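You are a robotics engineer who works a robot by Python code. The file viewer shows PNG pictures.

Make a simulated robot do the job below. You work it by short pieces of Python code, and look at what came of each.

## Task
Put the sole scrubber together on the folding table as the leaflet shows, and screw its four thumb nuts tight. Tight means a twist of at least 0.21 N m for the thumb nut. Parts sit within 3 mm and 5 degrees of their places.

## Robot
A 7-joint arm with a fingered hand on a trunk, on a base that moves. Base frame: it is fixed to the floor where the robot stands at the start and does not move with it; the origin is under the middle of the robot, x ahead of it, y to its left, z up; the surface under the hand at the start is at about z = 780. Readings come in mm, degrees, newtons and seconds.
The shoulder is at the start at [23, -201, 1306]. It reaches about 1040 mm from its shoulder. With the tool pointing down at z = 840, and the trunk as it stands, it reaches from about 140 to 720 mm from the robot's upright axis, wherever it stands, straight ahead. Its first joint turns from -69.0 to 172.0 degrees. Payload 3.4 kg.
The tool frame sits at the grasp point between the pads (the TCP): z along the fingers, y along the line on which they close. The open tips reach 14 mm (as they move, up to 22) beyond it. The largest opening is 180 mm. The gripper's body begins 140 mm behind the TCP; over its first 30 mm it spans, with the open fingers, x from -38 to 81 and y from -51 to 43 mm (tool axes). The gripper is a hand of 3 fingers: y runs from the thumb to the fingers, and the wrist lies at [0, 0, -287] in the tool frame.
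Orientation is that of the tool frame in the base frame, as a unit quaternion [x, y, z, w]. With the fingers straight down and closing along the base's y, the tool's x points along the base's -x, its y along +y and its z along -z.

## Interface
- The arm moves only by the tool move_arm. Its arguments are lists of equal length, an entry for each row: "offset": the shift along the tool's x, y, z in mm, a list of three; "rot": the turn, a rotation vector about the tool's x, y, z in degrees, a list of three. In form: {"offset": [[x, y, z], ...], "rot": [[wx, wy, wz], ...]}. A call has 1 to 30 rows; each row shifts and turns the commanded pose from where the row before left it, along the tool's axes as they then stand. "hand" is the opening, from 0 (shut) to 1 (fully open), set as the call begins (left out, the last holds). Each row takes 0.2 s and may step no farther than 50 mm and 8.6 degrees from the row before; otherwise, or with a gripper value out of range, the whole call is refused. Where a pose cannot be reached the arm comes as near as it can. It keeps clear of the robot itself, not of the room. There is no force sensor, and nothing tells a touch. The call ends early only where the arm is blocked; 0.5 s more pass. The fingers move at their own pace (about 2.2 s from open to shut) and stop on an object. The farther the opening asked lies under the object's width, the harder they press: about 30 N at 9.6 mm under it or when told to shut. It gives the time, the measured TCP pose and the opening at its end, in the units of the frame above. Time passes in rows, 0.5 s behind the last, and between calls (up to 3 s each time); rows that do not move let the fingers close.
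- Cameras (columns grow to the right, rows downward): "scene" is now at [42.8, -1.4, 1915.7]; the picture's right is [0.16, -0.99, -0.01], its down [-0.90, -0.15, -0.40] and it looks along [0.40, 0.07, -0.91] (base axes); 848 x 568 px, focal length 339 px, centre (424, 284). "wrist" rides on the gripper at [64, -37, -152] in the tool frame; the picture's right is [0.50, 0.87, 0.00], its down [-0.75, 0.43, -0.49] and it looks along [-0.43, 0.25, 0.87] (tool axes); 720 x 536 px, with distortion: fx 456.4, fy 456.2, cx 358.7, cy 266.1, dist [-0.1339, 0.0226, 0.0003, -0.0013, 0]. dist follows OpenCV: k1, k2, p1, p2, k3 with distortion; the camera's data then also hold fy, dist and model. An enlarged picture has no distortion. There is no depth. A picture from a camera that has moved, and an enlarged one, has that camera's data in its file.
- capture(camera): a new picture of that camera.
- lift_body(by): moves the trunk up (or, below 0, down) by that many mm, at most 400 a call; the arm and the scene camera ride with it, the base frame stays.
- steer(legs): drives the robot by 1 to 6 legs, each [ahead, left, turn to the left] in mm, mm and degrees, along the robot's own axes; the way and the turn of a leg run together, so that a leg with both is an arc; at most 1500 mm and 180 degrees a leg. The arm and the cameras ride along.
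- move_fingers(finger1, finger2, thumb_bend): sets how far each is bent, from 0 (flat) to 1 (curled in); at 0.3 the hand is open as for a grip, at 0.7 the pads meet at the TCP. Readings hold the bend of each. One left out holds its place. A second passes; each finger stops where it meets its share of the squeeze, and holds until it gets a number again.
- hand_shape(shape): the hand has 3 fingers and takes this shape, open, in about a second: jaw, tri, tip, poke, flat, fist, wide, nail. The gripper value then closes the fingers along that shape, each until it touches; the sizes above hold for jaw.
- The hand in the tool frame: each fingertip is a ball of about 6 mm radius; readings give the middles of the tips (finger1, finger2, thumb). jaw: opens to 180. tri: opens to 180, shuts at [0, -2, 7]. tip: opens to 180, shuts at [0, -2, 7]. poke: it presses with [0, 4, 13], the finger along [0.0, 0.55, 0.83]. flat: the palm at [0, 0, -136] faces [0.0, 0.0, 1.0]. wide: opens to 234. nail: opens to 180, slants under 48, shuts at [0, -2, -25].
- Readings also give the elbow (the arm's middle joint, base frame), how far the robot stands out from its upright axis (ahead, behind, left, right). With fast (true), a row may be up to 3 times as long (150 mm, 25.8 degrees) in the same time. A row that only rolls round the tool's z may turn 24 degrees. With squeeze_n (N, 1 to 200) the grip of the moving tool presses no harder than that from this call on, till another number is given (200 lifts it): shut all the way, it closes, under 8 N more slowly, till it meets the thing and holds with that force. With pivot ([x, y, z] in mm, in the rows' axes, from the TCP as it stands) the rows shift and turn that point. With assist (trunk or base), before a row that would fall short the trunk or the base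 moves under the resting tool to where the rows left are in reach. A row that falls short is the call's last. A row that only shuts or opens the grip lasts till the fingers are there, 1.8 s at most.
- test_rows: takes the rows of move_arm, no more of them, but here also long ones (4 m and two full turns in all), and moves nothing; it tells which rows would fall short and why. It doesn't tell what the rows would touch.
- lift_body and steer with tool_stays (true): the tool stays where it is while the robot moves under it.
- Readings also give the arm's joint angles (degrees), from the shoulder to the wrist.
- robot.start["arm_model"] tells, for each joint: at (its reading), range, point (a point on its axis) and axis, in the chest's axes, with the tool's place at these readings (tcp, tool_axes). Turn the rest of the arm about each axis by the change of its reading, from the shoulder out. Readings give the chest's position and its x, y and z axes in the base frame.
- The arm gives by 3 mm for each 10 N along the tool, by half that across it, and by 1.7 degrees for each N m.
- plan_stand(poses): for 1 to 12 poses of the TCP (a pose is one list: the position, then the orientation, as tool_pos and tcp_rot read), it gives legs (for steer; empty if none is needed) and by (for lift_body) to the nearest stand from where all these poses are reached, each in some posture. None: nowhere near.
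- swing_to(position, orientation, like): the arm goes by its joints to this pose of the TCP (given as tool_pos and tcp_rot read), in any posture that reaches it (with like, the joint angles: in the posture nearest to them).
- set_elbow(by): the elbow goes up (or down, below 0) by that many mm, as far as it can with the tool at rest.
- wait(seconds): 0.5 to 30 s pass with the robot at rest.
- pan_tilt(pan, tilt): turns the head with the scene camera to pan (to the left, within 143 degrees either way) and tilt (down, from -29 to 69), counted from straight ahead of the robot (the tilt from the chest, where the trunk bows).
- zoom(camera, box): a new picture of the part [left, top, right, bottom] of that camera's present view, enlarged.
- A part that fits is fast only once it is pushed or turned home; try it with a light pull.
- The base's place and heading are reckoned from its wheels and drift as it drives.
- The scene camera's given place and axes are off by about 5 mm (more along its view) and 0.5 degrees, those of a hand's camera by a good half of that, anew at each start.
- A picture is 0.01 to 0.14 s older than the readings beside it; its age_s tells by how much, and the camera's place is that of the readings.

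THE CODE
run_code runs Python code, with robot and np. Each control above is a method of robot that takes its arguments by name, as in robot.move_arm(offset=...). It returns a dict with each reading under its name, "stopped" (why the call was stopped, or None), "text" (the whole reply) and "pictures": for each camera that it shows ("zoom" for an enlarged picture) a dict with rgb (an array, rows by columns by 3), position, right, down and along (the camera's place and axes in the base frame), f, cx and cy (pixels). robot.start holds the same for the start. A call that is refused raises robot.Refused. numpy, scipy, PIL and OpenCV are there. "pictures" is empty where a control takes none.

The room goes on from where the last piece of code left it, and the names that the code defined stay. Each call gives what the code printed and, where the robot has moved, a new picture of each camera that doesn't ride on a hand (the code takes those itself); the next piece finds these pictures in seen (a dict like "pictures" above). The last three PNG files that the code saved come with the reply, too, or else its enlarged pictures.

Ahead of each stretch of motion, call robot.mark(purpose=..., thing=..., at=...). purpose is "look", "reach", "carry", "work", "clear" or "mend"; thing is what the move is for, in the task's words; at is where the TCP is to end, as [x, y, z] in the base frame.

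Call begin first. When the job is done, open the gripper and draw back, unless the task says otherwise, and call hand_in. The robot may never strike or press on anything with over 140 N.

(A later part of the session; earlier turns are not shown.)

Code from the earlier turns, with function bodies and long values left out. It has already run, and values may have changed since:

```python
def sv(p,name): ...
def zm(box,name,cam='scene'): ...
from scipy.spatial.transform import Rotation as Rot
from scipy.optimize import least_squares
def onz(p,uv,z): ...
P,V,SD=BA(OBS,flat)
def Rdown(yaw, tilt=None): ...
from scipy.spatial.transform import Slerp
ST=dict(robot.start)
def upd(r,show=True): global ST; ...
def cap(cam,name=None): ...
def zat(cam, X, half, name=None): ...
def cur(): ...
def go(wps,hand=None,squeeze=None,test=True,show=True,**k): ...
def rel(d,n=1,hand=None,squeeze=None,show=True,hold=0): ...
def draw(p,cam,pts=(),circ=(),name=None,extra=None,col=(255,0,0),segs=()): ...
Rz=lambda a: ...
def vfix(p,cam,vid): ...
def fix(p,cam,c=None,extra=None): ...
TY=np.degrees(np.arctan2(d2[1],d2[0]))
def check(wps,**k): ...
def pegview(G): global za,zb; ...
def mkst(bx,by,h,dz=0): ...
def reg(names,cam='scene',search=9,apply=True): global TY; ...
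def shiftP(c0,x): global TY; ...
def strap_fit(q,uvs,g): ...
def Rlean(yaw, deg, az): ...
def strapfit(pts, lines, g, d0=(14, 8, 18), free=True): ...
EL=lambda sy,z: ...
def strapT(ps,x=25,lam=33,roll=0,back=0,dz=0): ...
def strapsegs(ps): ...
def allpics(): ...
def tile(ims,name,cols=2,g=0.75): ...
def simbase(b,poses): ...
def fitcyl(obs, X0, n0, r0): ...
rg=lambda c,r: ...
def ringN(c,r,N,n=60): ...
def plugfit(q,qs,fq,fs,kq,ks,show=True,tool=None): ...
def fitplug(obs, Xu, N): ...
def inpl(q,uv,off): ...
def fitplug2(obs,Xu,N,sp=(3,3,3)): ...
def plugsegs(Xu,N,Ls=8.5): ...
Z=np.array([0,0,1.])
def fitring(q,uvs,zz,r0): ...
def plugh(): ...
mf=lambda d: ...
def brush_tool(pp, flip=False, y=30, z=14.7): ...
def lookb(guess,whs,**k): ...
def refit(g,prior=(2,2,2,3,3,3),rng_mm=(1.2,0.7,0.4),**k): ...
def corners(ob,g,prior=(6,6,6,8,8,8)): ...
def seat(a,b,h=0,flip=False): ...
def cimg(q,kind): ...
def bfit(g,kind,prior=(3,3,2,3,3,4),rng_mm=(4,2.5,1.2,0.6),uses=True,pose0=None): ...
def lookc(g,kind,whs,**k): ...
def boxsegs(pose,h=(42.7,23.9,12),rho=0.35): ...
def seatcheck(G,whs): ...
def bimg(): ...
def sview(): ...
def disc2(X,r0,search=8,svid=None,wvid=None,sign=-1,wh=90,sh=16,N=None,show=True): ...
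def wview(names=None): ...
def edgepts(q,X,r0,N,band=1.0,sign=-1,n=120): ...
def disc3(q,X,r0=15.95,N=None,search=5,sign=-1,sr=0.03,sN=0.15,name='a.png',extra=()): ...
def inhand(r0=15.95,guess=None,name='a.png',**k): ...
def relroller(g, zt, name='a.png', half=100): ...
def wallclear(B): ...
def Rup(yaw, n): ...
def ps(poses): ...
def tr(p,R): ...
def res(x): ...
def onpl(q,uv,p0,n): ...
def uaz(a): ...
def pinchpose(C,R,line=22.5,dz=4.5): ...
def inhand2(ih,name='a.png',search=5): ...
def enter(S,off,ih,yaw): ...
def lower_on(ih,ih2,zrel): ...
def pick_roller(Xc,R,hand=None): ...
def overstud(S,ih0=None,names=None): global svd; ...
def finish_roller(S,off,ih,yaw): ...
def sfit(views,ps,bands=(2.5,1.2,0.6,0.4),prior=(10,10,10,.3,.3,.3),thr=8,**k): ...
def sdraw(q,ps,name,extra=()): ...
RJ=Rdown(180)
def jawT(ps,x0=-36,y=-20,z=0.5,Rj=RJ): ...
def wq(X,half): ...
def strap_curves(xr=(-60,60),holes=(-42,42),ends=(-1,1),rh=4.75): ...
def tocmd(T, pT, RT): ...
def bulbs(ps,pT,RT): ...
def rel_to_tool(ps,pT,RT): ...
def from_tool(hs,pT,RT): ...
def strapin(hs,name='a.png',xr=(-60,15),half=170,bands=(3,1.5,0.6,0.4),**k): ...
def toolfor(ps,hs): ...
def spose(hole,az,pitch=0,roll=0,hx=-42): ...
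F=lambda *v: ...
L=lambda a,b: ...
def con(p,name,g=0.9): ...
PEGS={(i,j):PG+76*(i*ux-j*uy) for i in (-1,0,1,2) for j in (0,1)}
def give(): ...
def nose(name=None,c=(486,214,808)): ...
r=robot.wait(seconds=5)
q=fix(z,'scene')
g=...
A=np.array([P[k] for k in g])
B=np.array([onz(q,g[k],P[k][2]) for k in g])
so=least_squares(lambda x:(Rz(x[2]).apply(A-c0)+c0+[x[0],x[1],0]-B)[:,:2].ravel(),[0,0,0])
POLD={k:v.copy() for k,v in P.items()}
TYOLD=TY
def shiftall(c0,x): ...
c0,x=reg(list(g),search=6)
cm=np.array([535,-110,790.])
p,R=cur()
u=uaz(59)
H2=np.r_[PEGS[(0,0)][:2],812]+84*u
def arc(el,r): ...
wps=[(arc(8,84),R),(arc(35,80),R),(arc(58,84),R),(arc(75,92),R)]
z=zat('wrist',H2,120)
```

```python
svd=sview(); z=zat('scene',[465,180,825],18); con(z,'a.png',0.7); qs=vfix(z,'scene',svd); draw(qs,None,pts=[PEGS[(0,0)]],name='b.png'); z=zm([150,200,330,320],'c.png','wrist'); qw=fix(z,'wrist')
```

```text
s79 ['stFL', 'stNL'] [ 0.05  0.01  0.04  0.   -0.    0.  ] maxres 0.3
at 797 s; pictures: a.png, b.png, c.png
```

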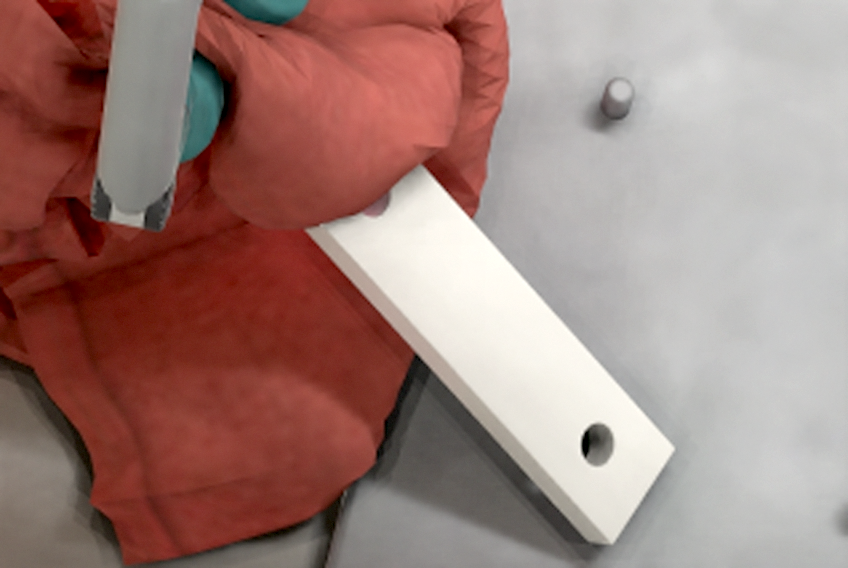

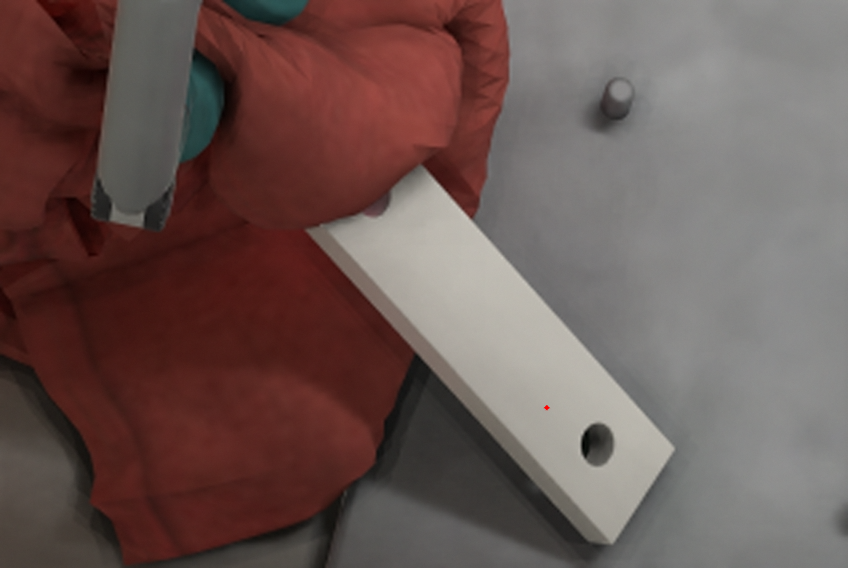

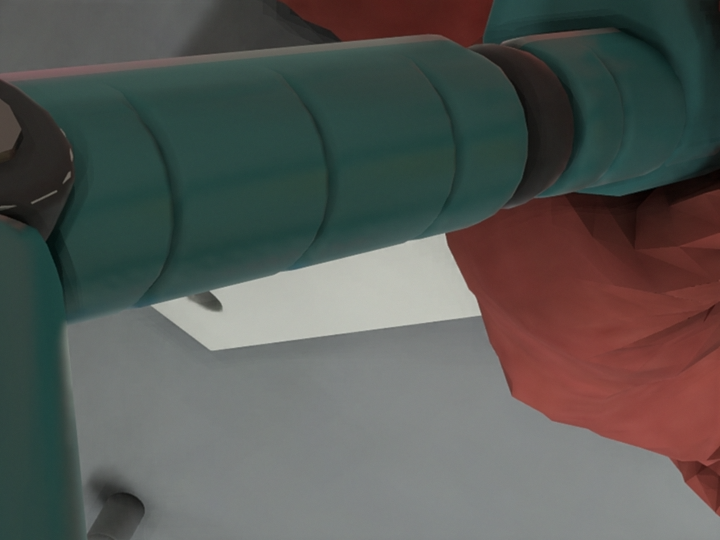

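```python
p,R=cur()
wps=[(arc(50,80),R),(arc(25,80),R),(arc(8,82),R)]
robot.mark(purpose='mend',thing='red shirt',at=wps[-1][0].round(1).tolist())
go(wps,v=18,blend=12); print(give())
z=zat('scene',[480,230,810],45); con(z,'b.png',0.8); w=cap('wrist','a.png')
```

```text
t 799.3 stop None pos [530.8, 290.7, 822.8] yaw/tilt (-91.94, [-0.16, 0.0, 0.0]) gap 21.0 bend [0.69, 0.72, 0.63] 
  tips [[10.4, 3.1, 3.2], [-1.0, 0.0, 5.3], [0.0, -14.3, 4.2]] 
  q [70.0, 7.0, -112.5, 81.6, -108.3, 63.8, -94.8] elb [525.8, -23.2, 1278.6] base [148.8, 194.5, -0.1] chest [150.8, 191.6, 1420.1]
  cmd [532.02 289.57 823.41] (-91.92, [0.0, 0.0, 0.0]) meas-cmd [-1.22  1.13 -0.61] [-0.16  0.   -0.02]
[-1.22  1.13 -0.61]
at 801 s; pictures: scene, b.png, a.png
```

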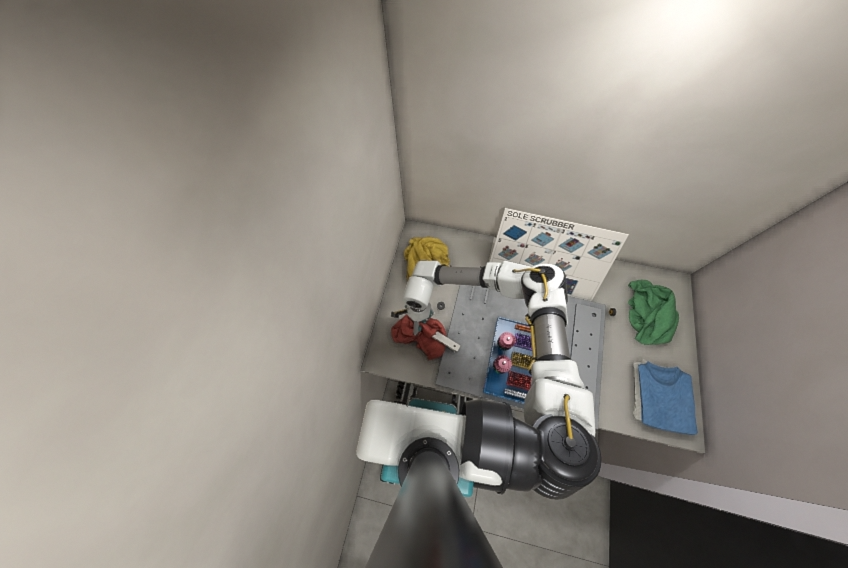

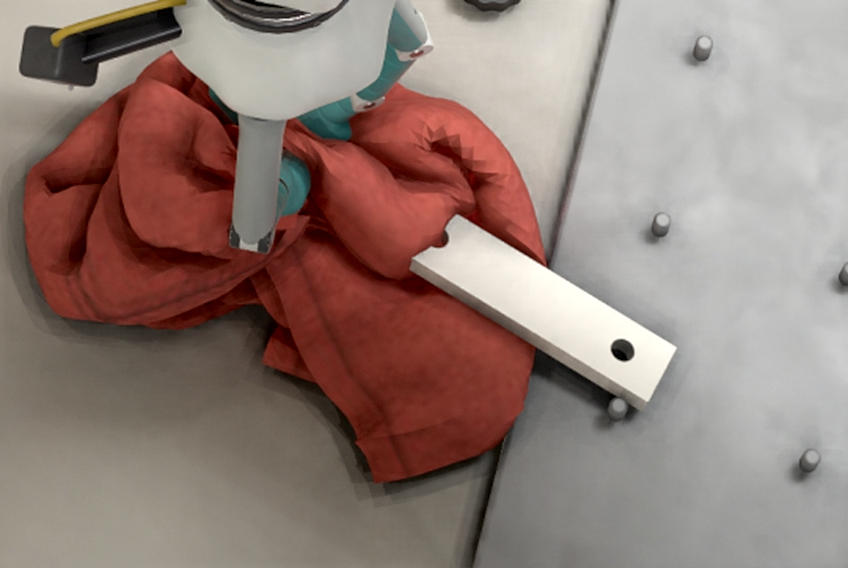

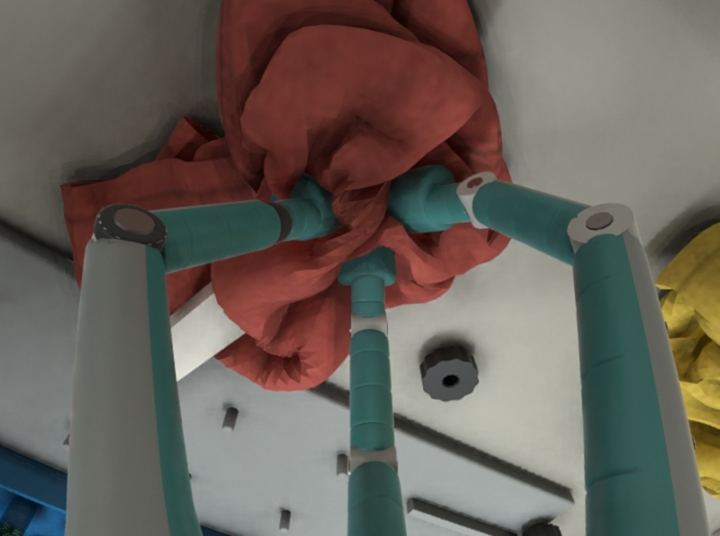

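```python
p,R=cur(); robot.mark(purpose='clear',thing='red shirt',at=[float(p[0]),float(p[1]),890.0])
rel([0,0,0],1,hand=0.33,hold=1); print(ST['finger_gap'])
go([(p+[0,0,45],R),([492,215,895],Rdown(255))],blend=20,v=30)
z=zat('scene',[480,230,810],45); con(z,'b.png',0.8); w=cap('wrist','a.png')
```

```text
t 802.9 stop None pos [530.7, 291.1, 822.6] yaw/tilt (-91.94, [-0.08, -0.08, -0.0]) gap 25.5 bend [0.67, 0.66, 0.64] 
  tips [[12.2, 8.7, 6.3], [-14.4, 8.1, 6.1], [0.1, -18.1, 5.3]] 
  q [69.9, 7.1, -112.5, 81.6, -108.3, 63.7, -94.8] elb [525.8, -23.2, 1278.6] base [148.8, 194.5, -0.1] chest [151.7, 191.2, 1420.4]
  cmd [532.02 289.57 823.41] (-91.92, [0.0, 0.0, 0.0]) meas-cmd [-1.32  1.53 -0.81] [-0.08 -0.08 -0.02]
25.5
t 805.0 stop None pos [491.7, 215.3, 895.0] yaw/tilt (-104.7, [-0.12, 0.34, 0.0]) gap 17.1 bend [0.67, 0.66, 0.66] 
  tips [[12.5, 6.4, 6.4], [-13.3, 8.3, 7.9], [-0.2, -16.6, 7.5]] 
  q [76.4, 19.8, -111.4, 103.6, -109.6, 68.8, -75.0] elb [530.0, -110.2, 1322.2] base [148.8, 194.5, -0.1] chest [150.9, 189.8, 1420.9]
  cmd [492. 215. 895.] (-105.0, [0.0, 0.0, 0.0]) meas-cmd [-0.3  0.3  0. ] [-0.12  0.34  0.3 ]
at 806 s; pictures: scene, b.png, a.png
```

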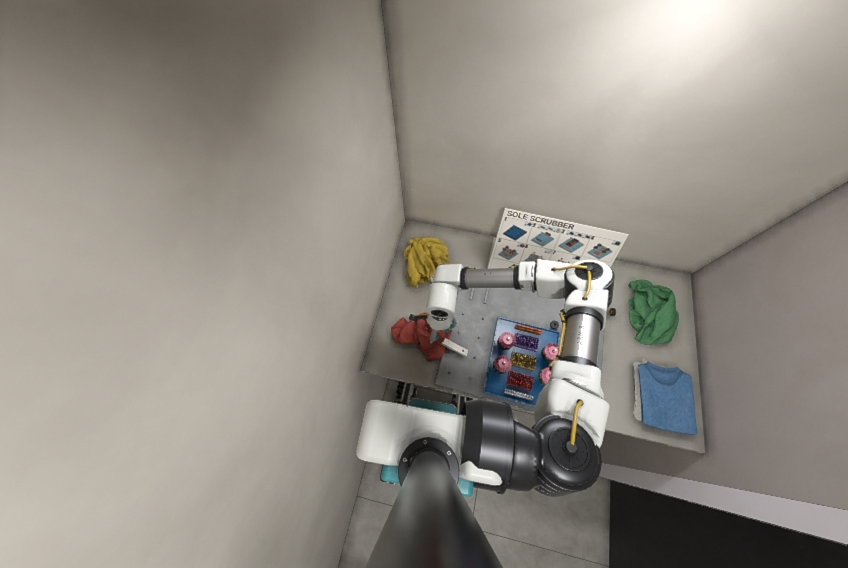

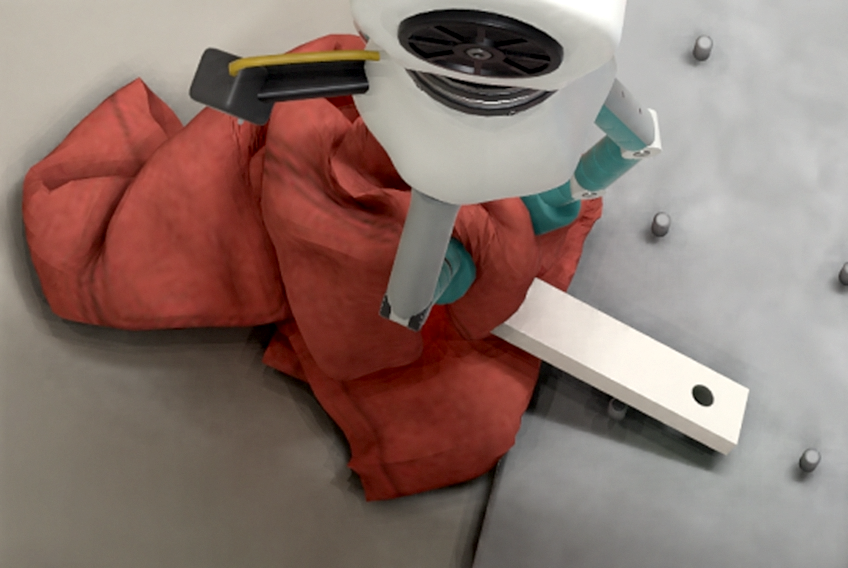

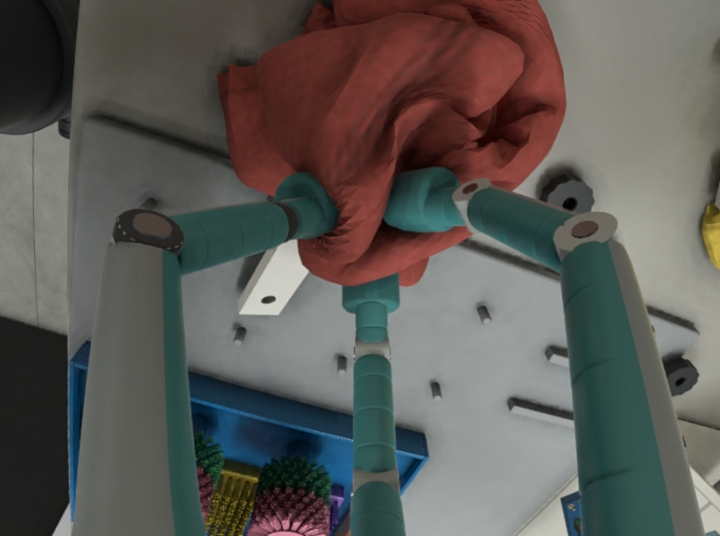

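```python
robot.mark(purpose='mend',thing='red shirt',at=[530.0,288.0,828.0])
go([([515,258,870],Rdown(262)),([530,288,828],Rdown(268))],blend=20,v=25); print(ST['bend'])
upd(robot.move_fingers(finger1=0.56,finger2=0.56,thumb_bend=0.56))
z=zat('scene',[480,230,810],45); con(z,'b.png',0.8); w=cap('wrist','a.png')
```

```text
t 808.4 stop None pos [529.5, 289.3, 828.1] yaw/tilt (-92.11, [0.24, -0.09, 0.0]) gap 15.0 bend [0.67, 0.67, 0.66] 
  tips [[11.2, 6.0, 7.1], [-11.8, 6.8, 7.6], [-0.2, -13.7, 6.7]] 
  q [70.4, 7.8, -112.1, 83.0, -108.4, 64.1, -94.3] elb [526.0, -29.5, 1279.0] base [148.8, 194.5, -0.1] chest [151.7, 192.8, 1421.1]
  cmd [530. 288. 828.] (-92.0, [0.0, 0.0, 0.0]) meas-cmd [-0.5  1.3  0.1] [ 0.24 -0.09 -0.11]
[0.67, 0.67, 0.66]
t 809.5 stop None pos [529.3, 289.4, 827.8] yaw/tilt (-92.11, [0.24, -0.09, 0.0]) gap 49.0 bend [0.57, 0.56, 0.56] 
  tips [[31.9, 18.2, 7.2], [-32.0, 19.0, 7.1], [-0.1, -37.8, 7.4]] 
  q [70.4, 7.9, -112.1, 83.1, -108.5, 64.0, -94.2] elb [526.0, -29.5, 1279.0] base [148.8, 194.5, -0.1] chest [151.6, 193.0, 1421.1]
at 810 s; pictures: scene, b.png, a.png
```

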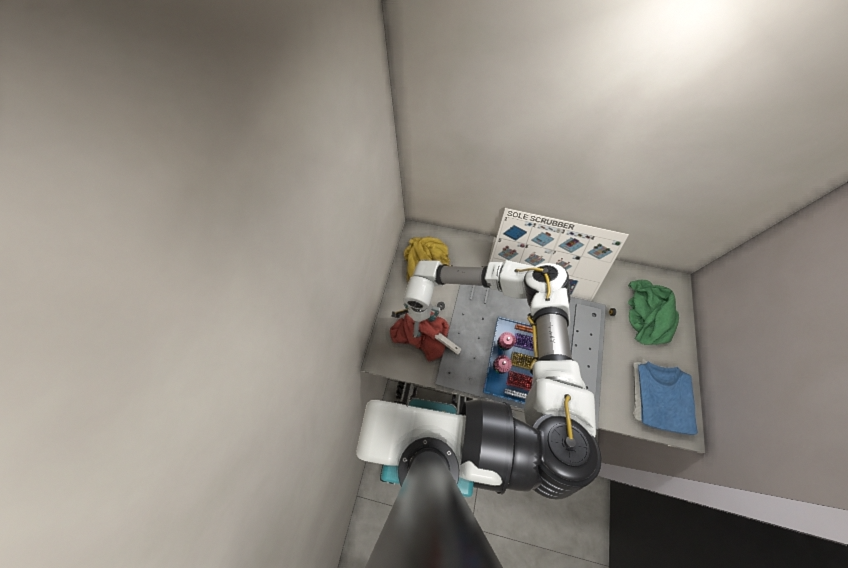

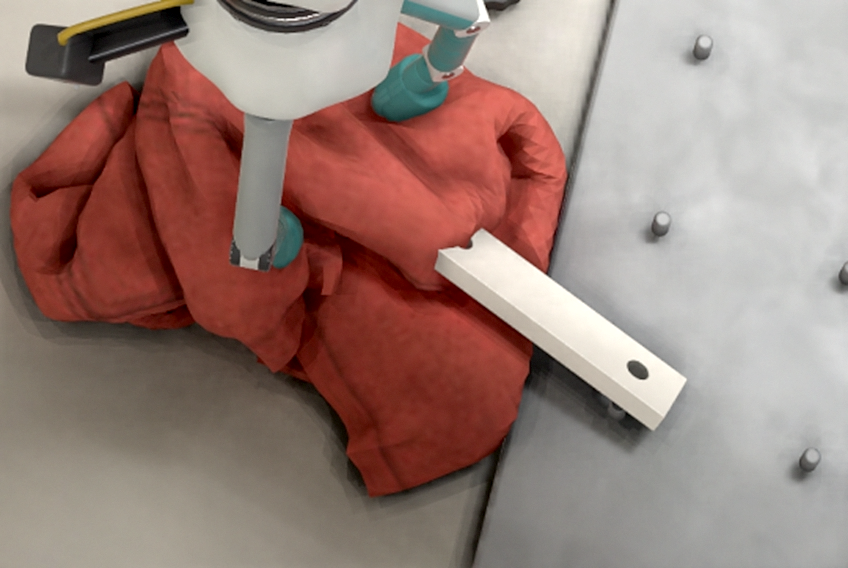

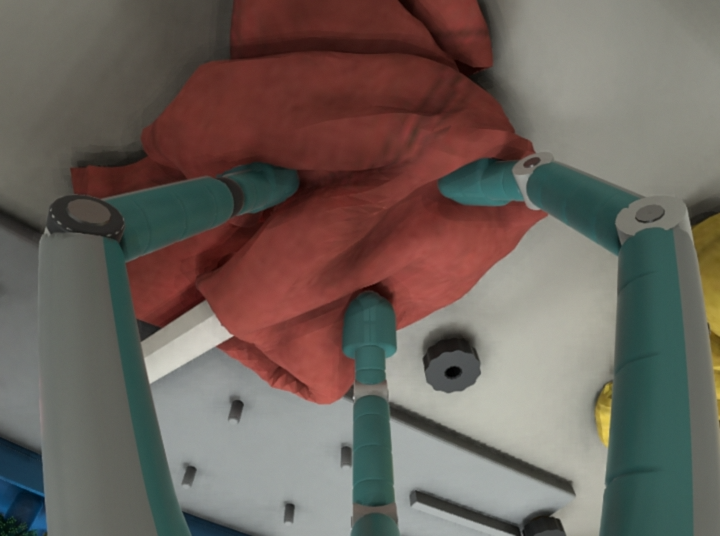

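```python
p,R=cur(); robot.mark(purpose='reach',thing='white strap',at=[480.0,185.0,810.0])
go([(p+[0,0,50],R),([500,215,885],Rdown(255)),([490,190,872],Rdown(248))],blend=20,v=30)
z=zat('scene',[480,230,810],45); con(z,'b.png',0.8); w=cap('wrist','a.png'); qw,pT,RT=wq([480,185,805],150); con(qw,'c.png',0.8)
```

```text
t 812.5 stop None pos [490.1, 190.8, 873.4] yaw/tilt (-111.86, [0.22, -0.13, 0.0]) gap 49.9 bend [0.56, 0.56, 0.56] 
  tips [[32.5, 19.4, 6.3], [-32.0, 19.0, 7.1], [-0.1, -37.8, 7.4]] 
  q [74.2, 23.4, -112.1, 104.4, -113.0, 67.3, -69.4] elb [518.8, -130.4, 1310.4] base [148.8, 194.5, -0.1] chest [151.6, 189.9, 1419.4]
  cmd [490. 190. 872.] (-112.0, [0.0, 0.0, 0.0]) meas-cmd [0.1 0.8 1.4] [ 0.22 -0.13  0.14]
at 813 s; pictures: scene, b.png, a.png, c.png
```

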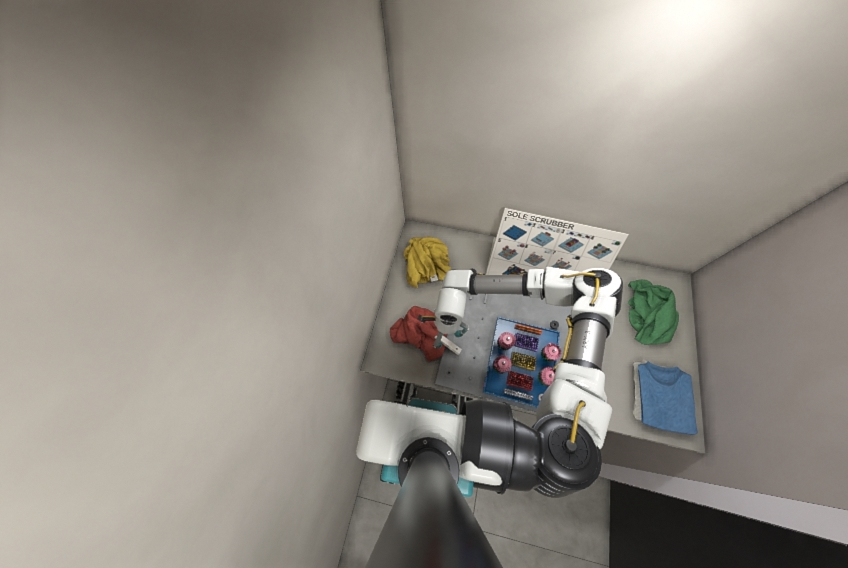

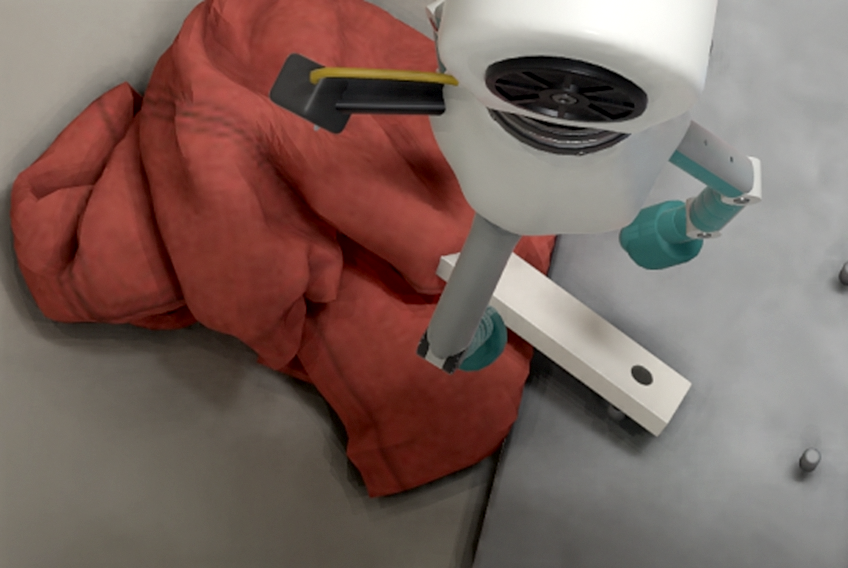

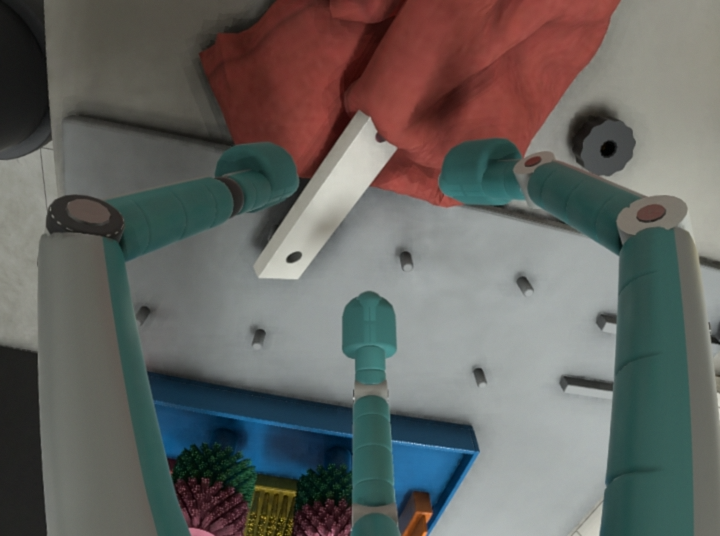

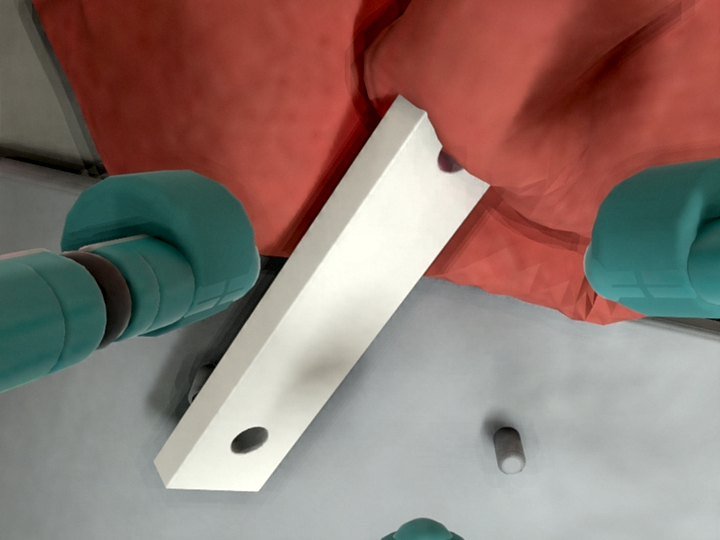

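```python
svd=sview(); qs=vfix(z,'scene',svd)
pts=[(qw,F(-60,14,0),(166,488),1),(qw,F(-60,14,-8),(154,461),1),(qw,F(-60,-14,0),(258,491),1),(qw,F(-42,0,0),(249,440),1),(qs,F(-60,-14,0),(691,384),3),(qs,F(-60,14,0),(668,423),3),(qs,F(-42,0,0),(642,375),3)]
lines=[(qw,L((-60,14,0),(0,14,0)),(425,112),1),(qw,L((-60,14,-8),(0,14,-8)),(400,96),1),(qw,L((-60,-14,0),(0,-14,0)),(489,184),1),(qs,L((-60,14,-8),(0,14,-8)),(439,273),3),(qs,L((-60,-14,0),(0,-14,0)),(520,256),3)]
ps11=strapfit(pts,lines,spose([455,140,805],65,-12,30),free=False); print(ps11[0],ps11[1].as_euler('ZYX',degrees=True)); sdraw(qw,ps11,'a.png'); sdraw(qs,ps11,'b.png')
for x in (-60,-30,0,30,60): print(x,[ (ps11[0]+ps11[1].apply([x,y,-4])).round(0) for y in (-26.5,0,26.5)])
print('peg in strap frame',ps11[1].inv().apply(PEGS[(0,0)]-ps11[0]),PEGS[(1,0)])
```

```text
s80 ['stFL', 'stFR', 'stNL', 'stNR'] [ 0.04 -0.02 -0.09  0.01 -0.01  0.02] maxres 0.7
res [-0.1 -0.3 -0.   1.8 -0.  -0.2  0.6 -0.3 -0.1  0.7 -0.7  1.  -0.6  0.9 -0.1  0.3 -0.6  1.5  1.4  0.   0.   0. ] d [14.  8. 18.]
[476.93 178.86 809.44] [63.56 -5.4  37.42]
-60 [array([468., 119., 785.]), array([448., 127., 801.]), array([429., 135., 817.])]
-30 [array([481., 145., 787.]), array([462., 153., 803.]), array([442., 161., 819.])]
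0 [array([494., 172., 790.]), array([475., 180., 806.]), array([455., 188., 822.])]
30 [array([508., 199., 793.]), array([488., 207., 809.]), array([469., 215., 825.])]
60 [array([521., 226., 796.]), array([501., 234., 812.]), array([482., 242., 828.])]
peg in strap frame [-41.54   8.26 -10.78] [522.58 140.73 802.  ]
at 813 s; pictures: a.png, b.png
```

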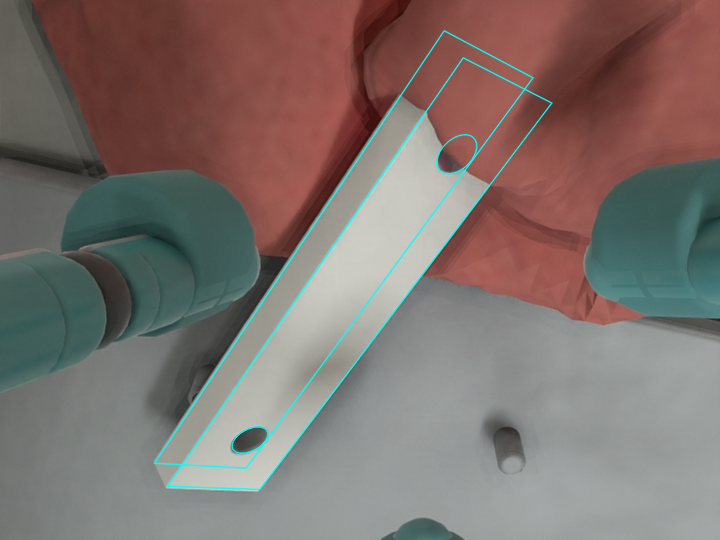

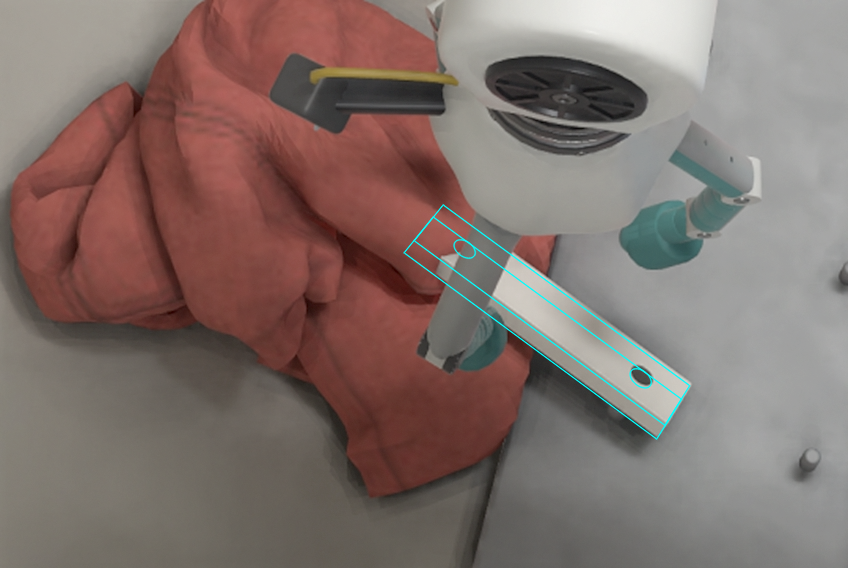

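```python
mid=ps11[0]+ps11[1].apply([-6,0,-4]); az=63.6; uL=uaz(az+90)
Rs=Rot.from_euler('ZYX',[az,-5,8],degrees=True); Rh=Rs*RJ
pairc=mid-36*uL; pairc[2]=804.8      # middle between the two fingers' pads
rp=33.0; rt=66/np.cos(np.radians(8))-rp/2
pH=pairc-Rh.apply([0,rp/2,4.5]); bend=lambda rb:0.7-(rb-7.5-6)/225
print(pH,bend(rp),bend(rt),[ (pH+Rh.apply(v)).round(1) for v in ([.866*rp,rp/2,4.5],[-.866*rp,rp/2,4.5],[0,-rt,4.5])])
T=tocmd((pH,Rh),pT,RT)
upd(robot.move_fingers(finger1=bend(rp),finger2=bend(rp),thumb_bend=bend(rt)))
go([(T[0]+[0,0,28],T[1]),T],v=22,blend=10)
qw,pT,RT=wq([480,185,805],170); sdraw(qw,ps11,'a.png'); bulbs(ps11,pT,RT); z=zat('scene',[480,190,810],35); con(z,'b.png',0.8)
```

```text
[490.14 165.31 811.53] 0.6133333333333333 0.5371172453945386 [array([517.1, 184.4, 807.3]), array([491.8, 133.4, 802.3]), array([445. , 187.5, 814. ])]
t 813.4 stop None pos [489.9, 191.1, 873.2] yaw/tilt (-111.86, [0.16, -0.03, 0.0]) gap 47.7 bend [0.61, 0.61, 0.53] 
  tips [[22.7, 14.1, 6.4], [-23.3, 13.3, 7.3], [-1.3, -45.4, 6.9]] 
  q [74.2, 23.4, -112.1, 104.3, -113.0, 67.3, -69.4] elb [518.8, -130.4, 1310.4] base [148.8, 194.5, -0.1] chest [151.6, 189.9, 1419.4]
t 815.0 stop None pos [489.3, 164.8, 812.0] yaw/tilt (-116.16, [7.86, 5.17, 0.0]) gap 47.7 bend [0.61, 0.61, 0.53] 
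  tips [[22.7, 14.1, 6.4], [-23.3, 13.3, 7.3], [-1.3, -45.4, 6.9]] 
  q [67.8, 31.0, -113.0, 97.3, -108.7, 54.1, -80.4] elb [486.9, -177.4, 1275.4] base [148.8, 194.5, -0.1] chest [150.5, 190.1, 1419.5]
  cmd [488.98 164.32 811.35] (-116.12, [7.99, 5.03, 0.0]) meas-cmd [0.32 0.48 0.65] [-0.13  0.14 -0.02]
f1 [ 21.3 -29.   17.6]
f2 [-37.7 -28.4  17.1]
th [ -9.2  32.6 -17.1]
at 815 s; pictures: scene, a.png, b.png
```

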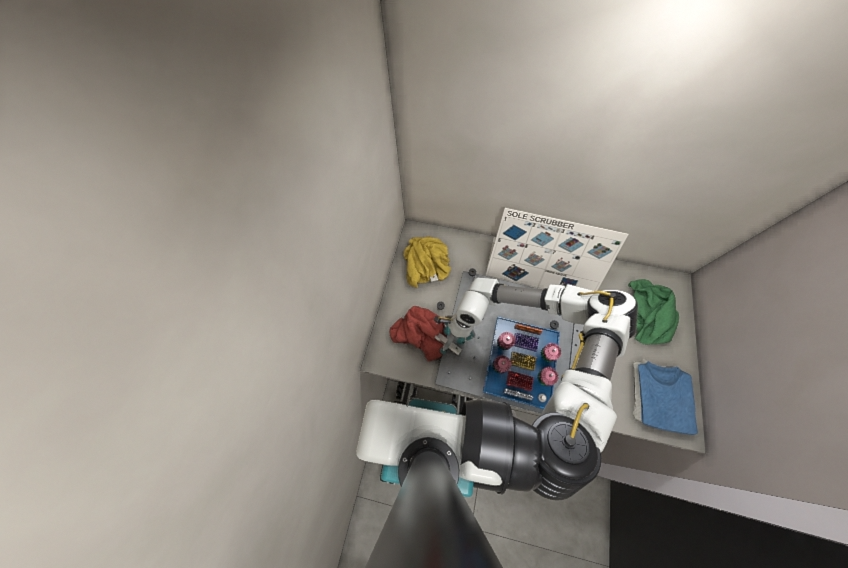

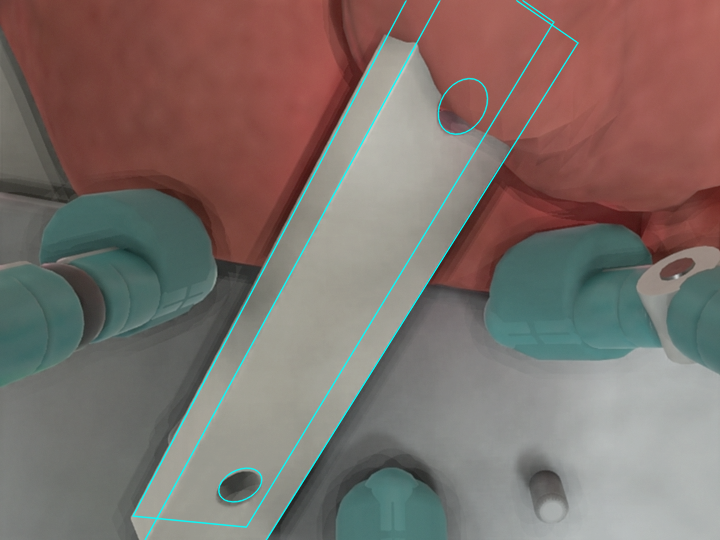

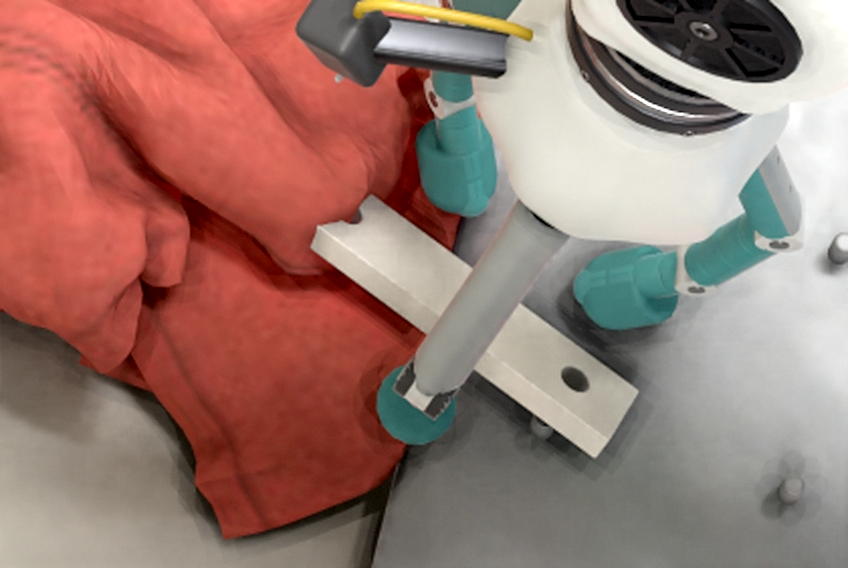

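```python
upd(robot.move_fingers(thumb_bend=0.605))
qw,pT,RT=wq([480,180,805],190); con(qw,'a.png',0.8); z=zat('scene',[480,190,810],35); con(z,'b.png',0.8)
```

```text
t 815.9 stop None pos [489.3, 165.1, 812.0] yaw/tilt (-116.16, [7.86, 5.17, 0.0]) gap 33.4 bend [0.61, 0.61, 0.6] 
  tips [[22.7, 14.1, 6.4], [-23.3, 13.3, 7.3], [0.0, -29.3, 6.9]] 
  q [67.8, 31.0, -113.0, 97.4, -108.8, 54.1, -80.4] elb [486.9, -177.4, 1275.4] base [148.8, 194.5, -0.1] chest [150.4, 190.3, 1419.5]
at 816 s; pictures: scene, a.png, b.png
```

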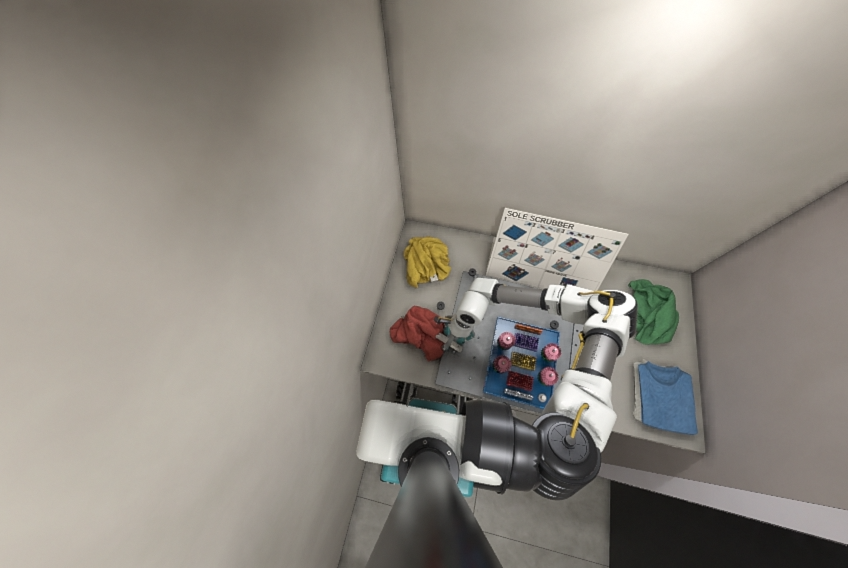

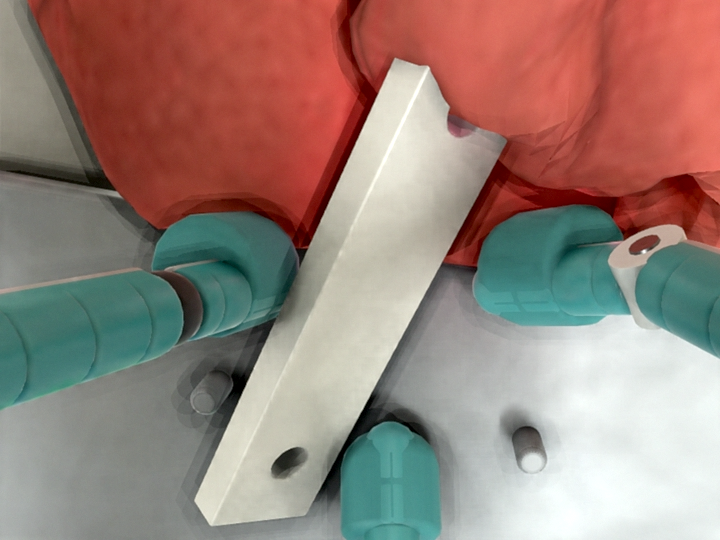

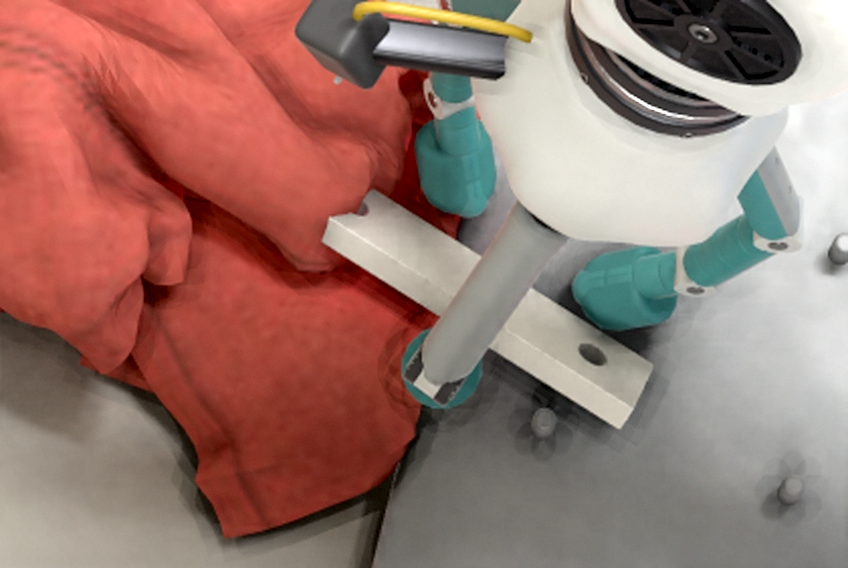

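```python
qs=vfix(z,'scene',svd)
pts=[(qw,F(-60,14,0),(211,526),1),(qw,F(-60,14,-8),(194,502),1),(qw,F(-60,-14,0),(307,516),1),(qw,F(-42,0,0),(289,463),1),(qs,F(-60,-14,0),(653,367),4),(qs,F(-60,14,-8),(621,428),4),(qs,F(-42,0,0),(593,354),4)]
lines=[(qw,L((-60,14,0),(0,14,0)),(428,66),1),(qw,L((-60,14,-8),(0,14,-8)),(395,58),1),(qw,L((-60,-14,0),(0,-14,0)),(507,138),1),(qs,L((-60,14,-8),(0,14,-8)),(322,241),4),(qs,L((-60,-14,0),(0,-14,0)),(372,189),4)]
ps12=strapfit(pts,lines,ps11,free=False); print(ps12[0],ps12[1].as_euler('ZYX',degrees=True)); sdraw(qw,ps12,'a.png'); bulbs(ps12,pT,RT)
for x in (-60,-30,0,30,60): print(x,[ (ps12[0]+ps12[1].apply([x,y,zz])).round(0) for y,zz in ((-14,-8),(-14,0),(14,-8))])
```

```text
res [-0.6  0.4  0.9  0.6 -1.4 -0.5  0.7 -0.3 -0.  -0.3 -0.4  0.4 -0.6  0.4  0.9 -0.5 -0.6  0.8  0.7  0.   0.   0. ] d [14.  8. 18.]
[482.6  176.06 811.62] [68.05 -4.87 45.17]
f1 [ 19.3 -24.2  16.8]
f2 [-39.5 -20.9  12.6]
th [ -5.7  20.3 -18.3]
-60 [array([465., 120., 791.]), array([470., 118., 797.]), array([446., 126., 811.])]
-30 [array([476., 148., 794.]), array([481., 145., 799.]), array([457., 154., 813.])]
0 [array([487., 176., 796.]), array([492., 173., 802.]), array([468., 182., 816.])]
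30 [array([498., 203., 799.]), array([503., 201., 804.]), array([479., 209., 818.])]
60 [array([509., 231., 801.]), array([514., 229., 807.]), array([490., 237., 821.])]
at 816 s; pictures: a.png
```

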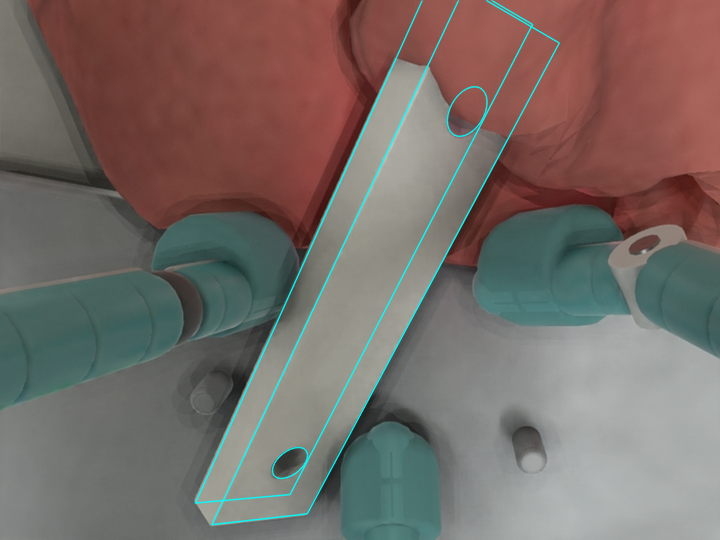

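```python
upd(robot.move_fingers(thumb_bend=0.53))
qw,pT,RT=wq([480,180,805],190); con(qw,'a.png',0.8); z=zat('scene',[480,190,810],35); con(z,'b.png',0.8)
```

```text
t 816.9 stop None pos [489.4, 164.9, 812.0] yaw/tilt (-116.16, [7.86, 5.17, 0.0]) gap 47.7 bend [0.61, 0.61, 0.53] 
  tips [[22.7, 14.1, 6.4], [-23.3, 13.3, 7.3], [0.1, -45.6, 7.2]] 
  q [67.8, 31.0, -113.0, 97.4, -108.8, 54.1, -80.4] elb [485.4, -179.6, 1278.6] base [148.8, 194.5, -0.1] chest [150.4, 190.3, 1419.5]
at 817 s; pictures: scene, a.png, b.png
```

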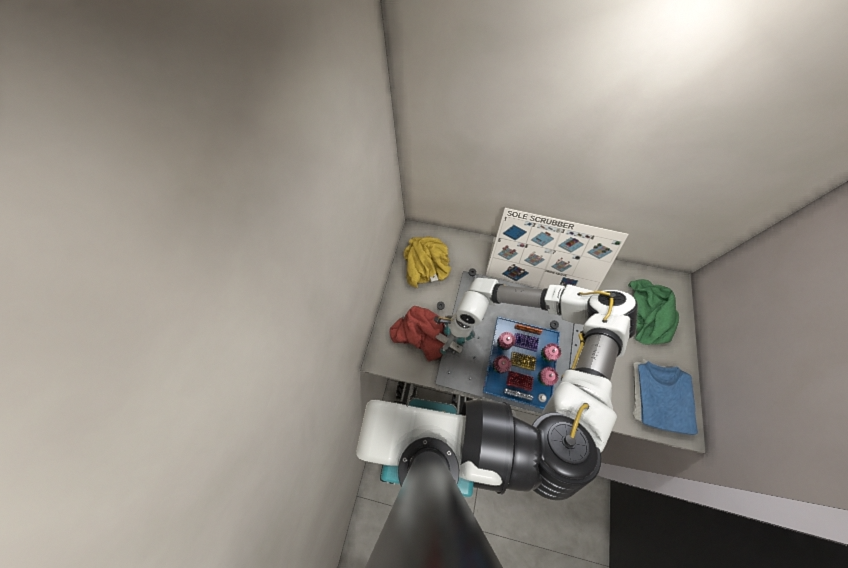

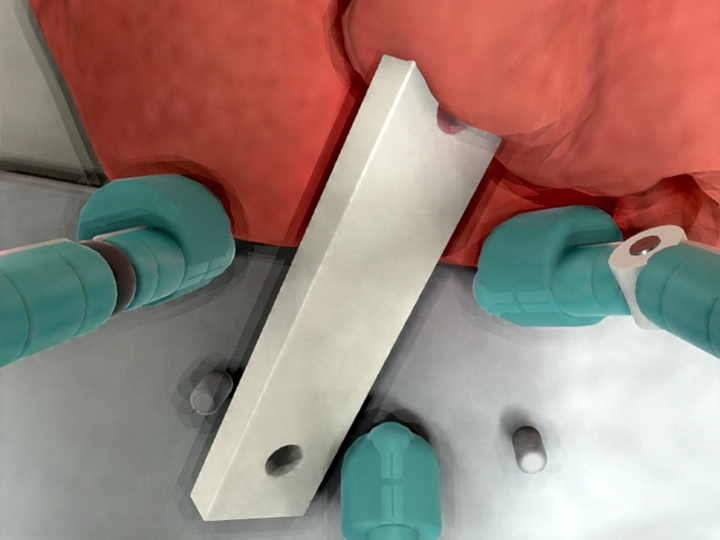

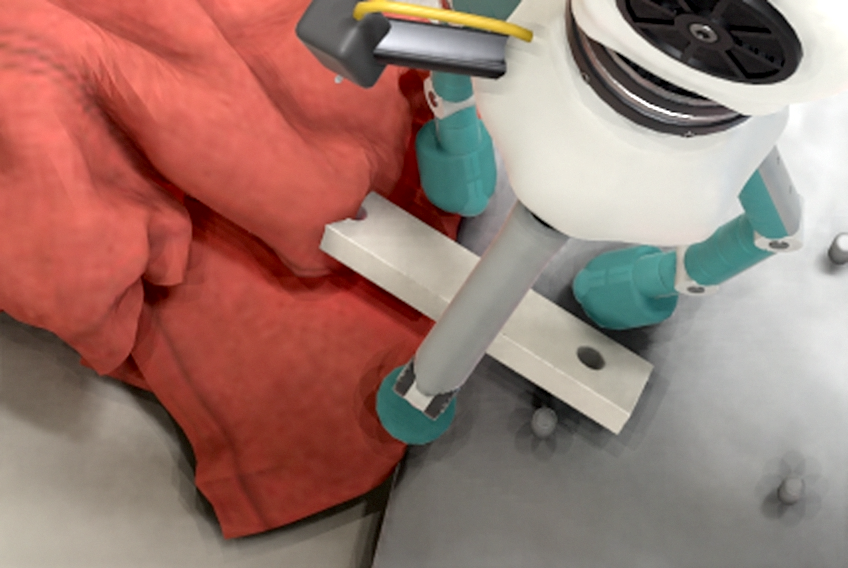

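```python
qs=vfix(z,'scene',svd)
pts=[(qw,F(-60,14,0),(204,520),1),(qw,F(-60,14,-8),(191,495),1),(qw,F(-60,-14,0),(303,516),1),(qw,F(-42,0,0),(284,461),1),(qs,F(-60,-14,0),(653,368),4),(qs,F(-60,14,-8),(618,433),4),(qs,F(-42,0,0),(591,357),4)]
lines=[(qw,L((-60,14,0),(0,14,0)),(414,62),1),(qw,L((-60,14,-8),(0,14,-8)),(384,55),1),(qw,L((-60,-14,0),(0,-14,0)),(501,139),1),(qs,L((-60,14,-8),(0,14,-8)),(320,247),4),(qs,L((-60,-14,0),(0,-14,0)),(371,192),4)]
ps13=strapfit(pts,lines,ps12,free=False); e=ps13[1].as_euler('ZYX',degrees=True); print(ps13[0],e)
def balls(ps,pT,RT,tips=None):
    for n,t in zip(('f1','f2','th'),tips if tips is not None else ST['fingertips']):
        X=pT+RT.apply(np.array(t,float)); print(n,'strap frame',ps[1].inv().apply(X-ps[0]).round(1),'z',X[2].round(1))
balls(ps13,pT,RT)
uL=uaz(e[0]+90); Rh=Rot.from_euler('ZYX',[e[0],e[1],34],degrees=True)*RJ
pc=ps13[0]+ps13[1].apply([-6,-14,-4])-9.5*uL; pc[2]=798.3
pH=pc-Rh.apply([0,13.5,7]); tips=[[23,13.5,7],[-23,13.5,7],[0,-45.6,7]]; balls(ps13,pH,Rh,tips); balls(ps13,pH,Rh,[[0,-28,7]])
T=tocmd((pH,Rh),pT,RT); print(T[0]); check([T])
```

```text
res [-0.3  0.4 -0.2  1.7  0.2 -0.6  0.3 -1.  -0.   0.  -0.2  0.8 -0.4  1.   1.  -0.8 -0.7  1.1  0.5  0.   0.   0. ] d [14.  8. 18.]
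[480.99 176.21 810.94] [68.28 -5.18 40.78]
f1 strap frame [ 13.4 -24.2  12. ] z 805.5
f2 strap frame [-32.4 -21.1   8.7] z 800.9
th strap frame [ -4.4  26.6 -22.2] z 811.1
f1 strap frame [ 17.  -21.2   2.2] z 800.4
f2 strap frame [-29.  -21.2   2.2] z 796.2
th strap frame [-6.  37.5 -4.7] z 831.2
f1 strap frame [-6.  20.  -2.7] z 821.4
[488.73 166.72 811.08]
rows 6 q end [  59.   30. -106.   73.  -72.   64. -126.] err 0.0 clear {'right': (473, 'elbow'), 'left': (212, 'cam'), 'far': (260, 'wrist'), 'table': (122, 'hand')} | every row is in reach
at 817 s; pictures: scene
```

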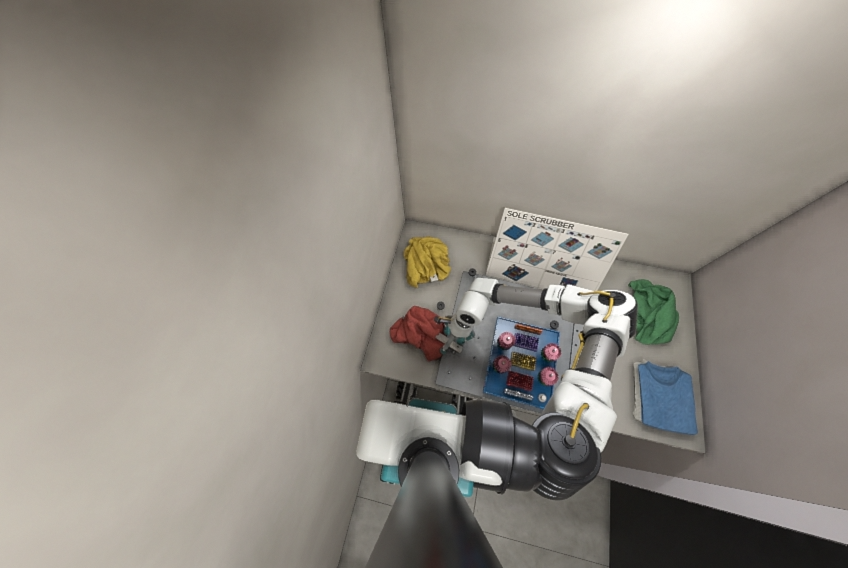

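```python
Rh=Rot.from_euler('ZYX',[e[0],-2,34],degrees=True)*RJ; pc[2]=796.8
pH=pc-Rh.apply([0,13.5,7]); T=tocmd((pH,Rh),pT,RT)
p,R=cur(); mid=((p+T[0])/2+[0,0,2.5],Slerp([0,1],Rot.concatenate([R,T[1]]))(0.5))
go([mid,T],blend=8,w=6)
qw,pT,RT=wq([480,180,805],190); sdraw(qw,ps13,'a.png'); balls(ps13,pT,RT); z=zat('scene',[480,190,810],35); con(z,'b.png',0.8)
```

```text
t 818.9 stop None pos [490.8, 168.4, 813.8] yaw/tilt (-111.25, [14.67, 31.32, 0.0]) gap 47.8 bend [0.61, 0.61, 0.53] 
  tips [[22.7, 14.1, 6.4], [-23.3, 13.3, 7.3], [0.1, -45.6, 7.2]] 
  q [59.8, 27.7, -105.5, 70.9, -72.7, 67.4, -123.5] elb [466.9, -157.1, 1232.3] base [148.8, 194.5, -0.1] chest [150.1, 190.0, 1419.6]
  cmd [489.   167.41 809.62] (-111.34, [14.46, 30.88, 0.0]) meas-cmd [1.8  0.99 4.18] [0.25 0.42 0.07]
f1 strap frame [ 18.4 -21.6   3.6] z 801.3
f2 strap frame [-27.6 -19.2   4.5] z 799.3
th strap frame [-2.3 38.4 -2.8] z 833.6
at 819 s; pictures: scene, a.png, b.png
```

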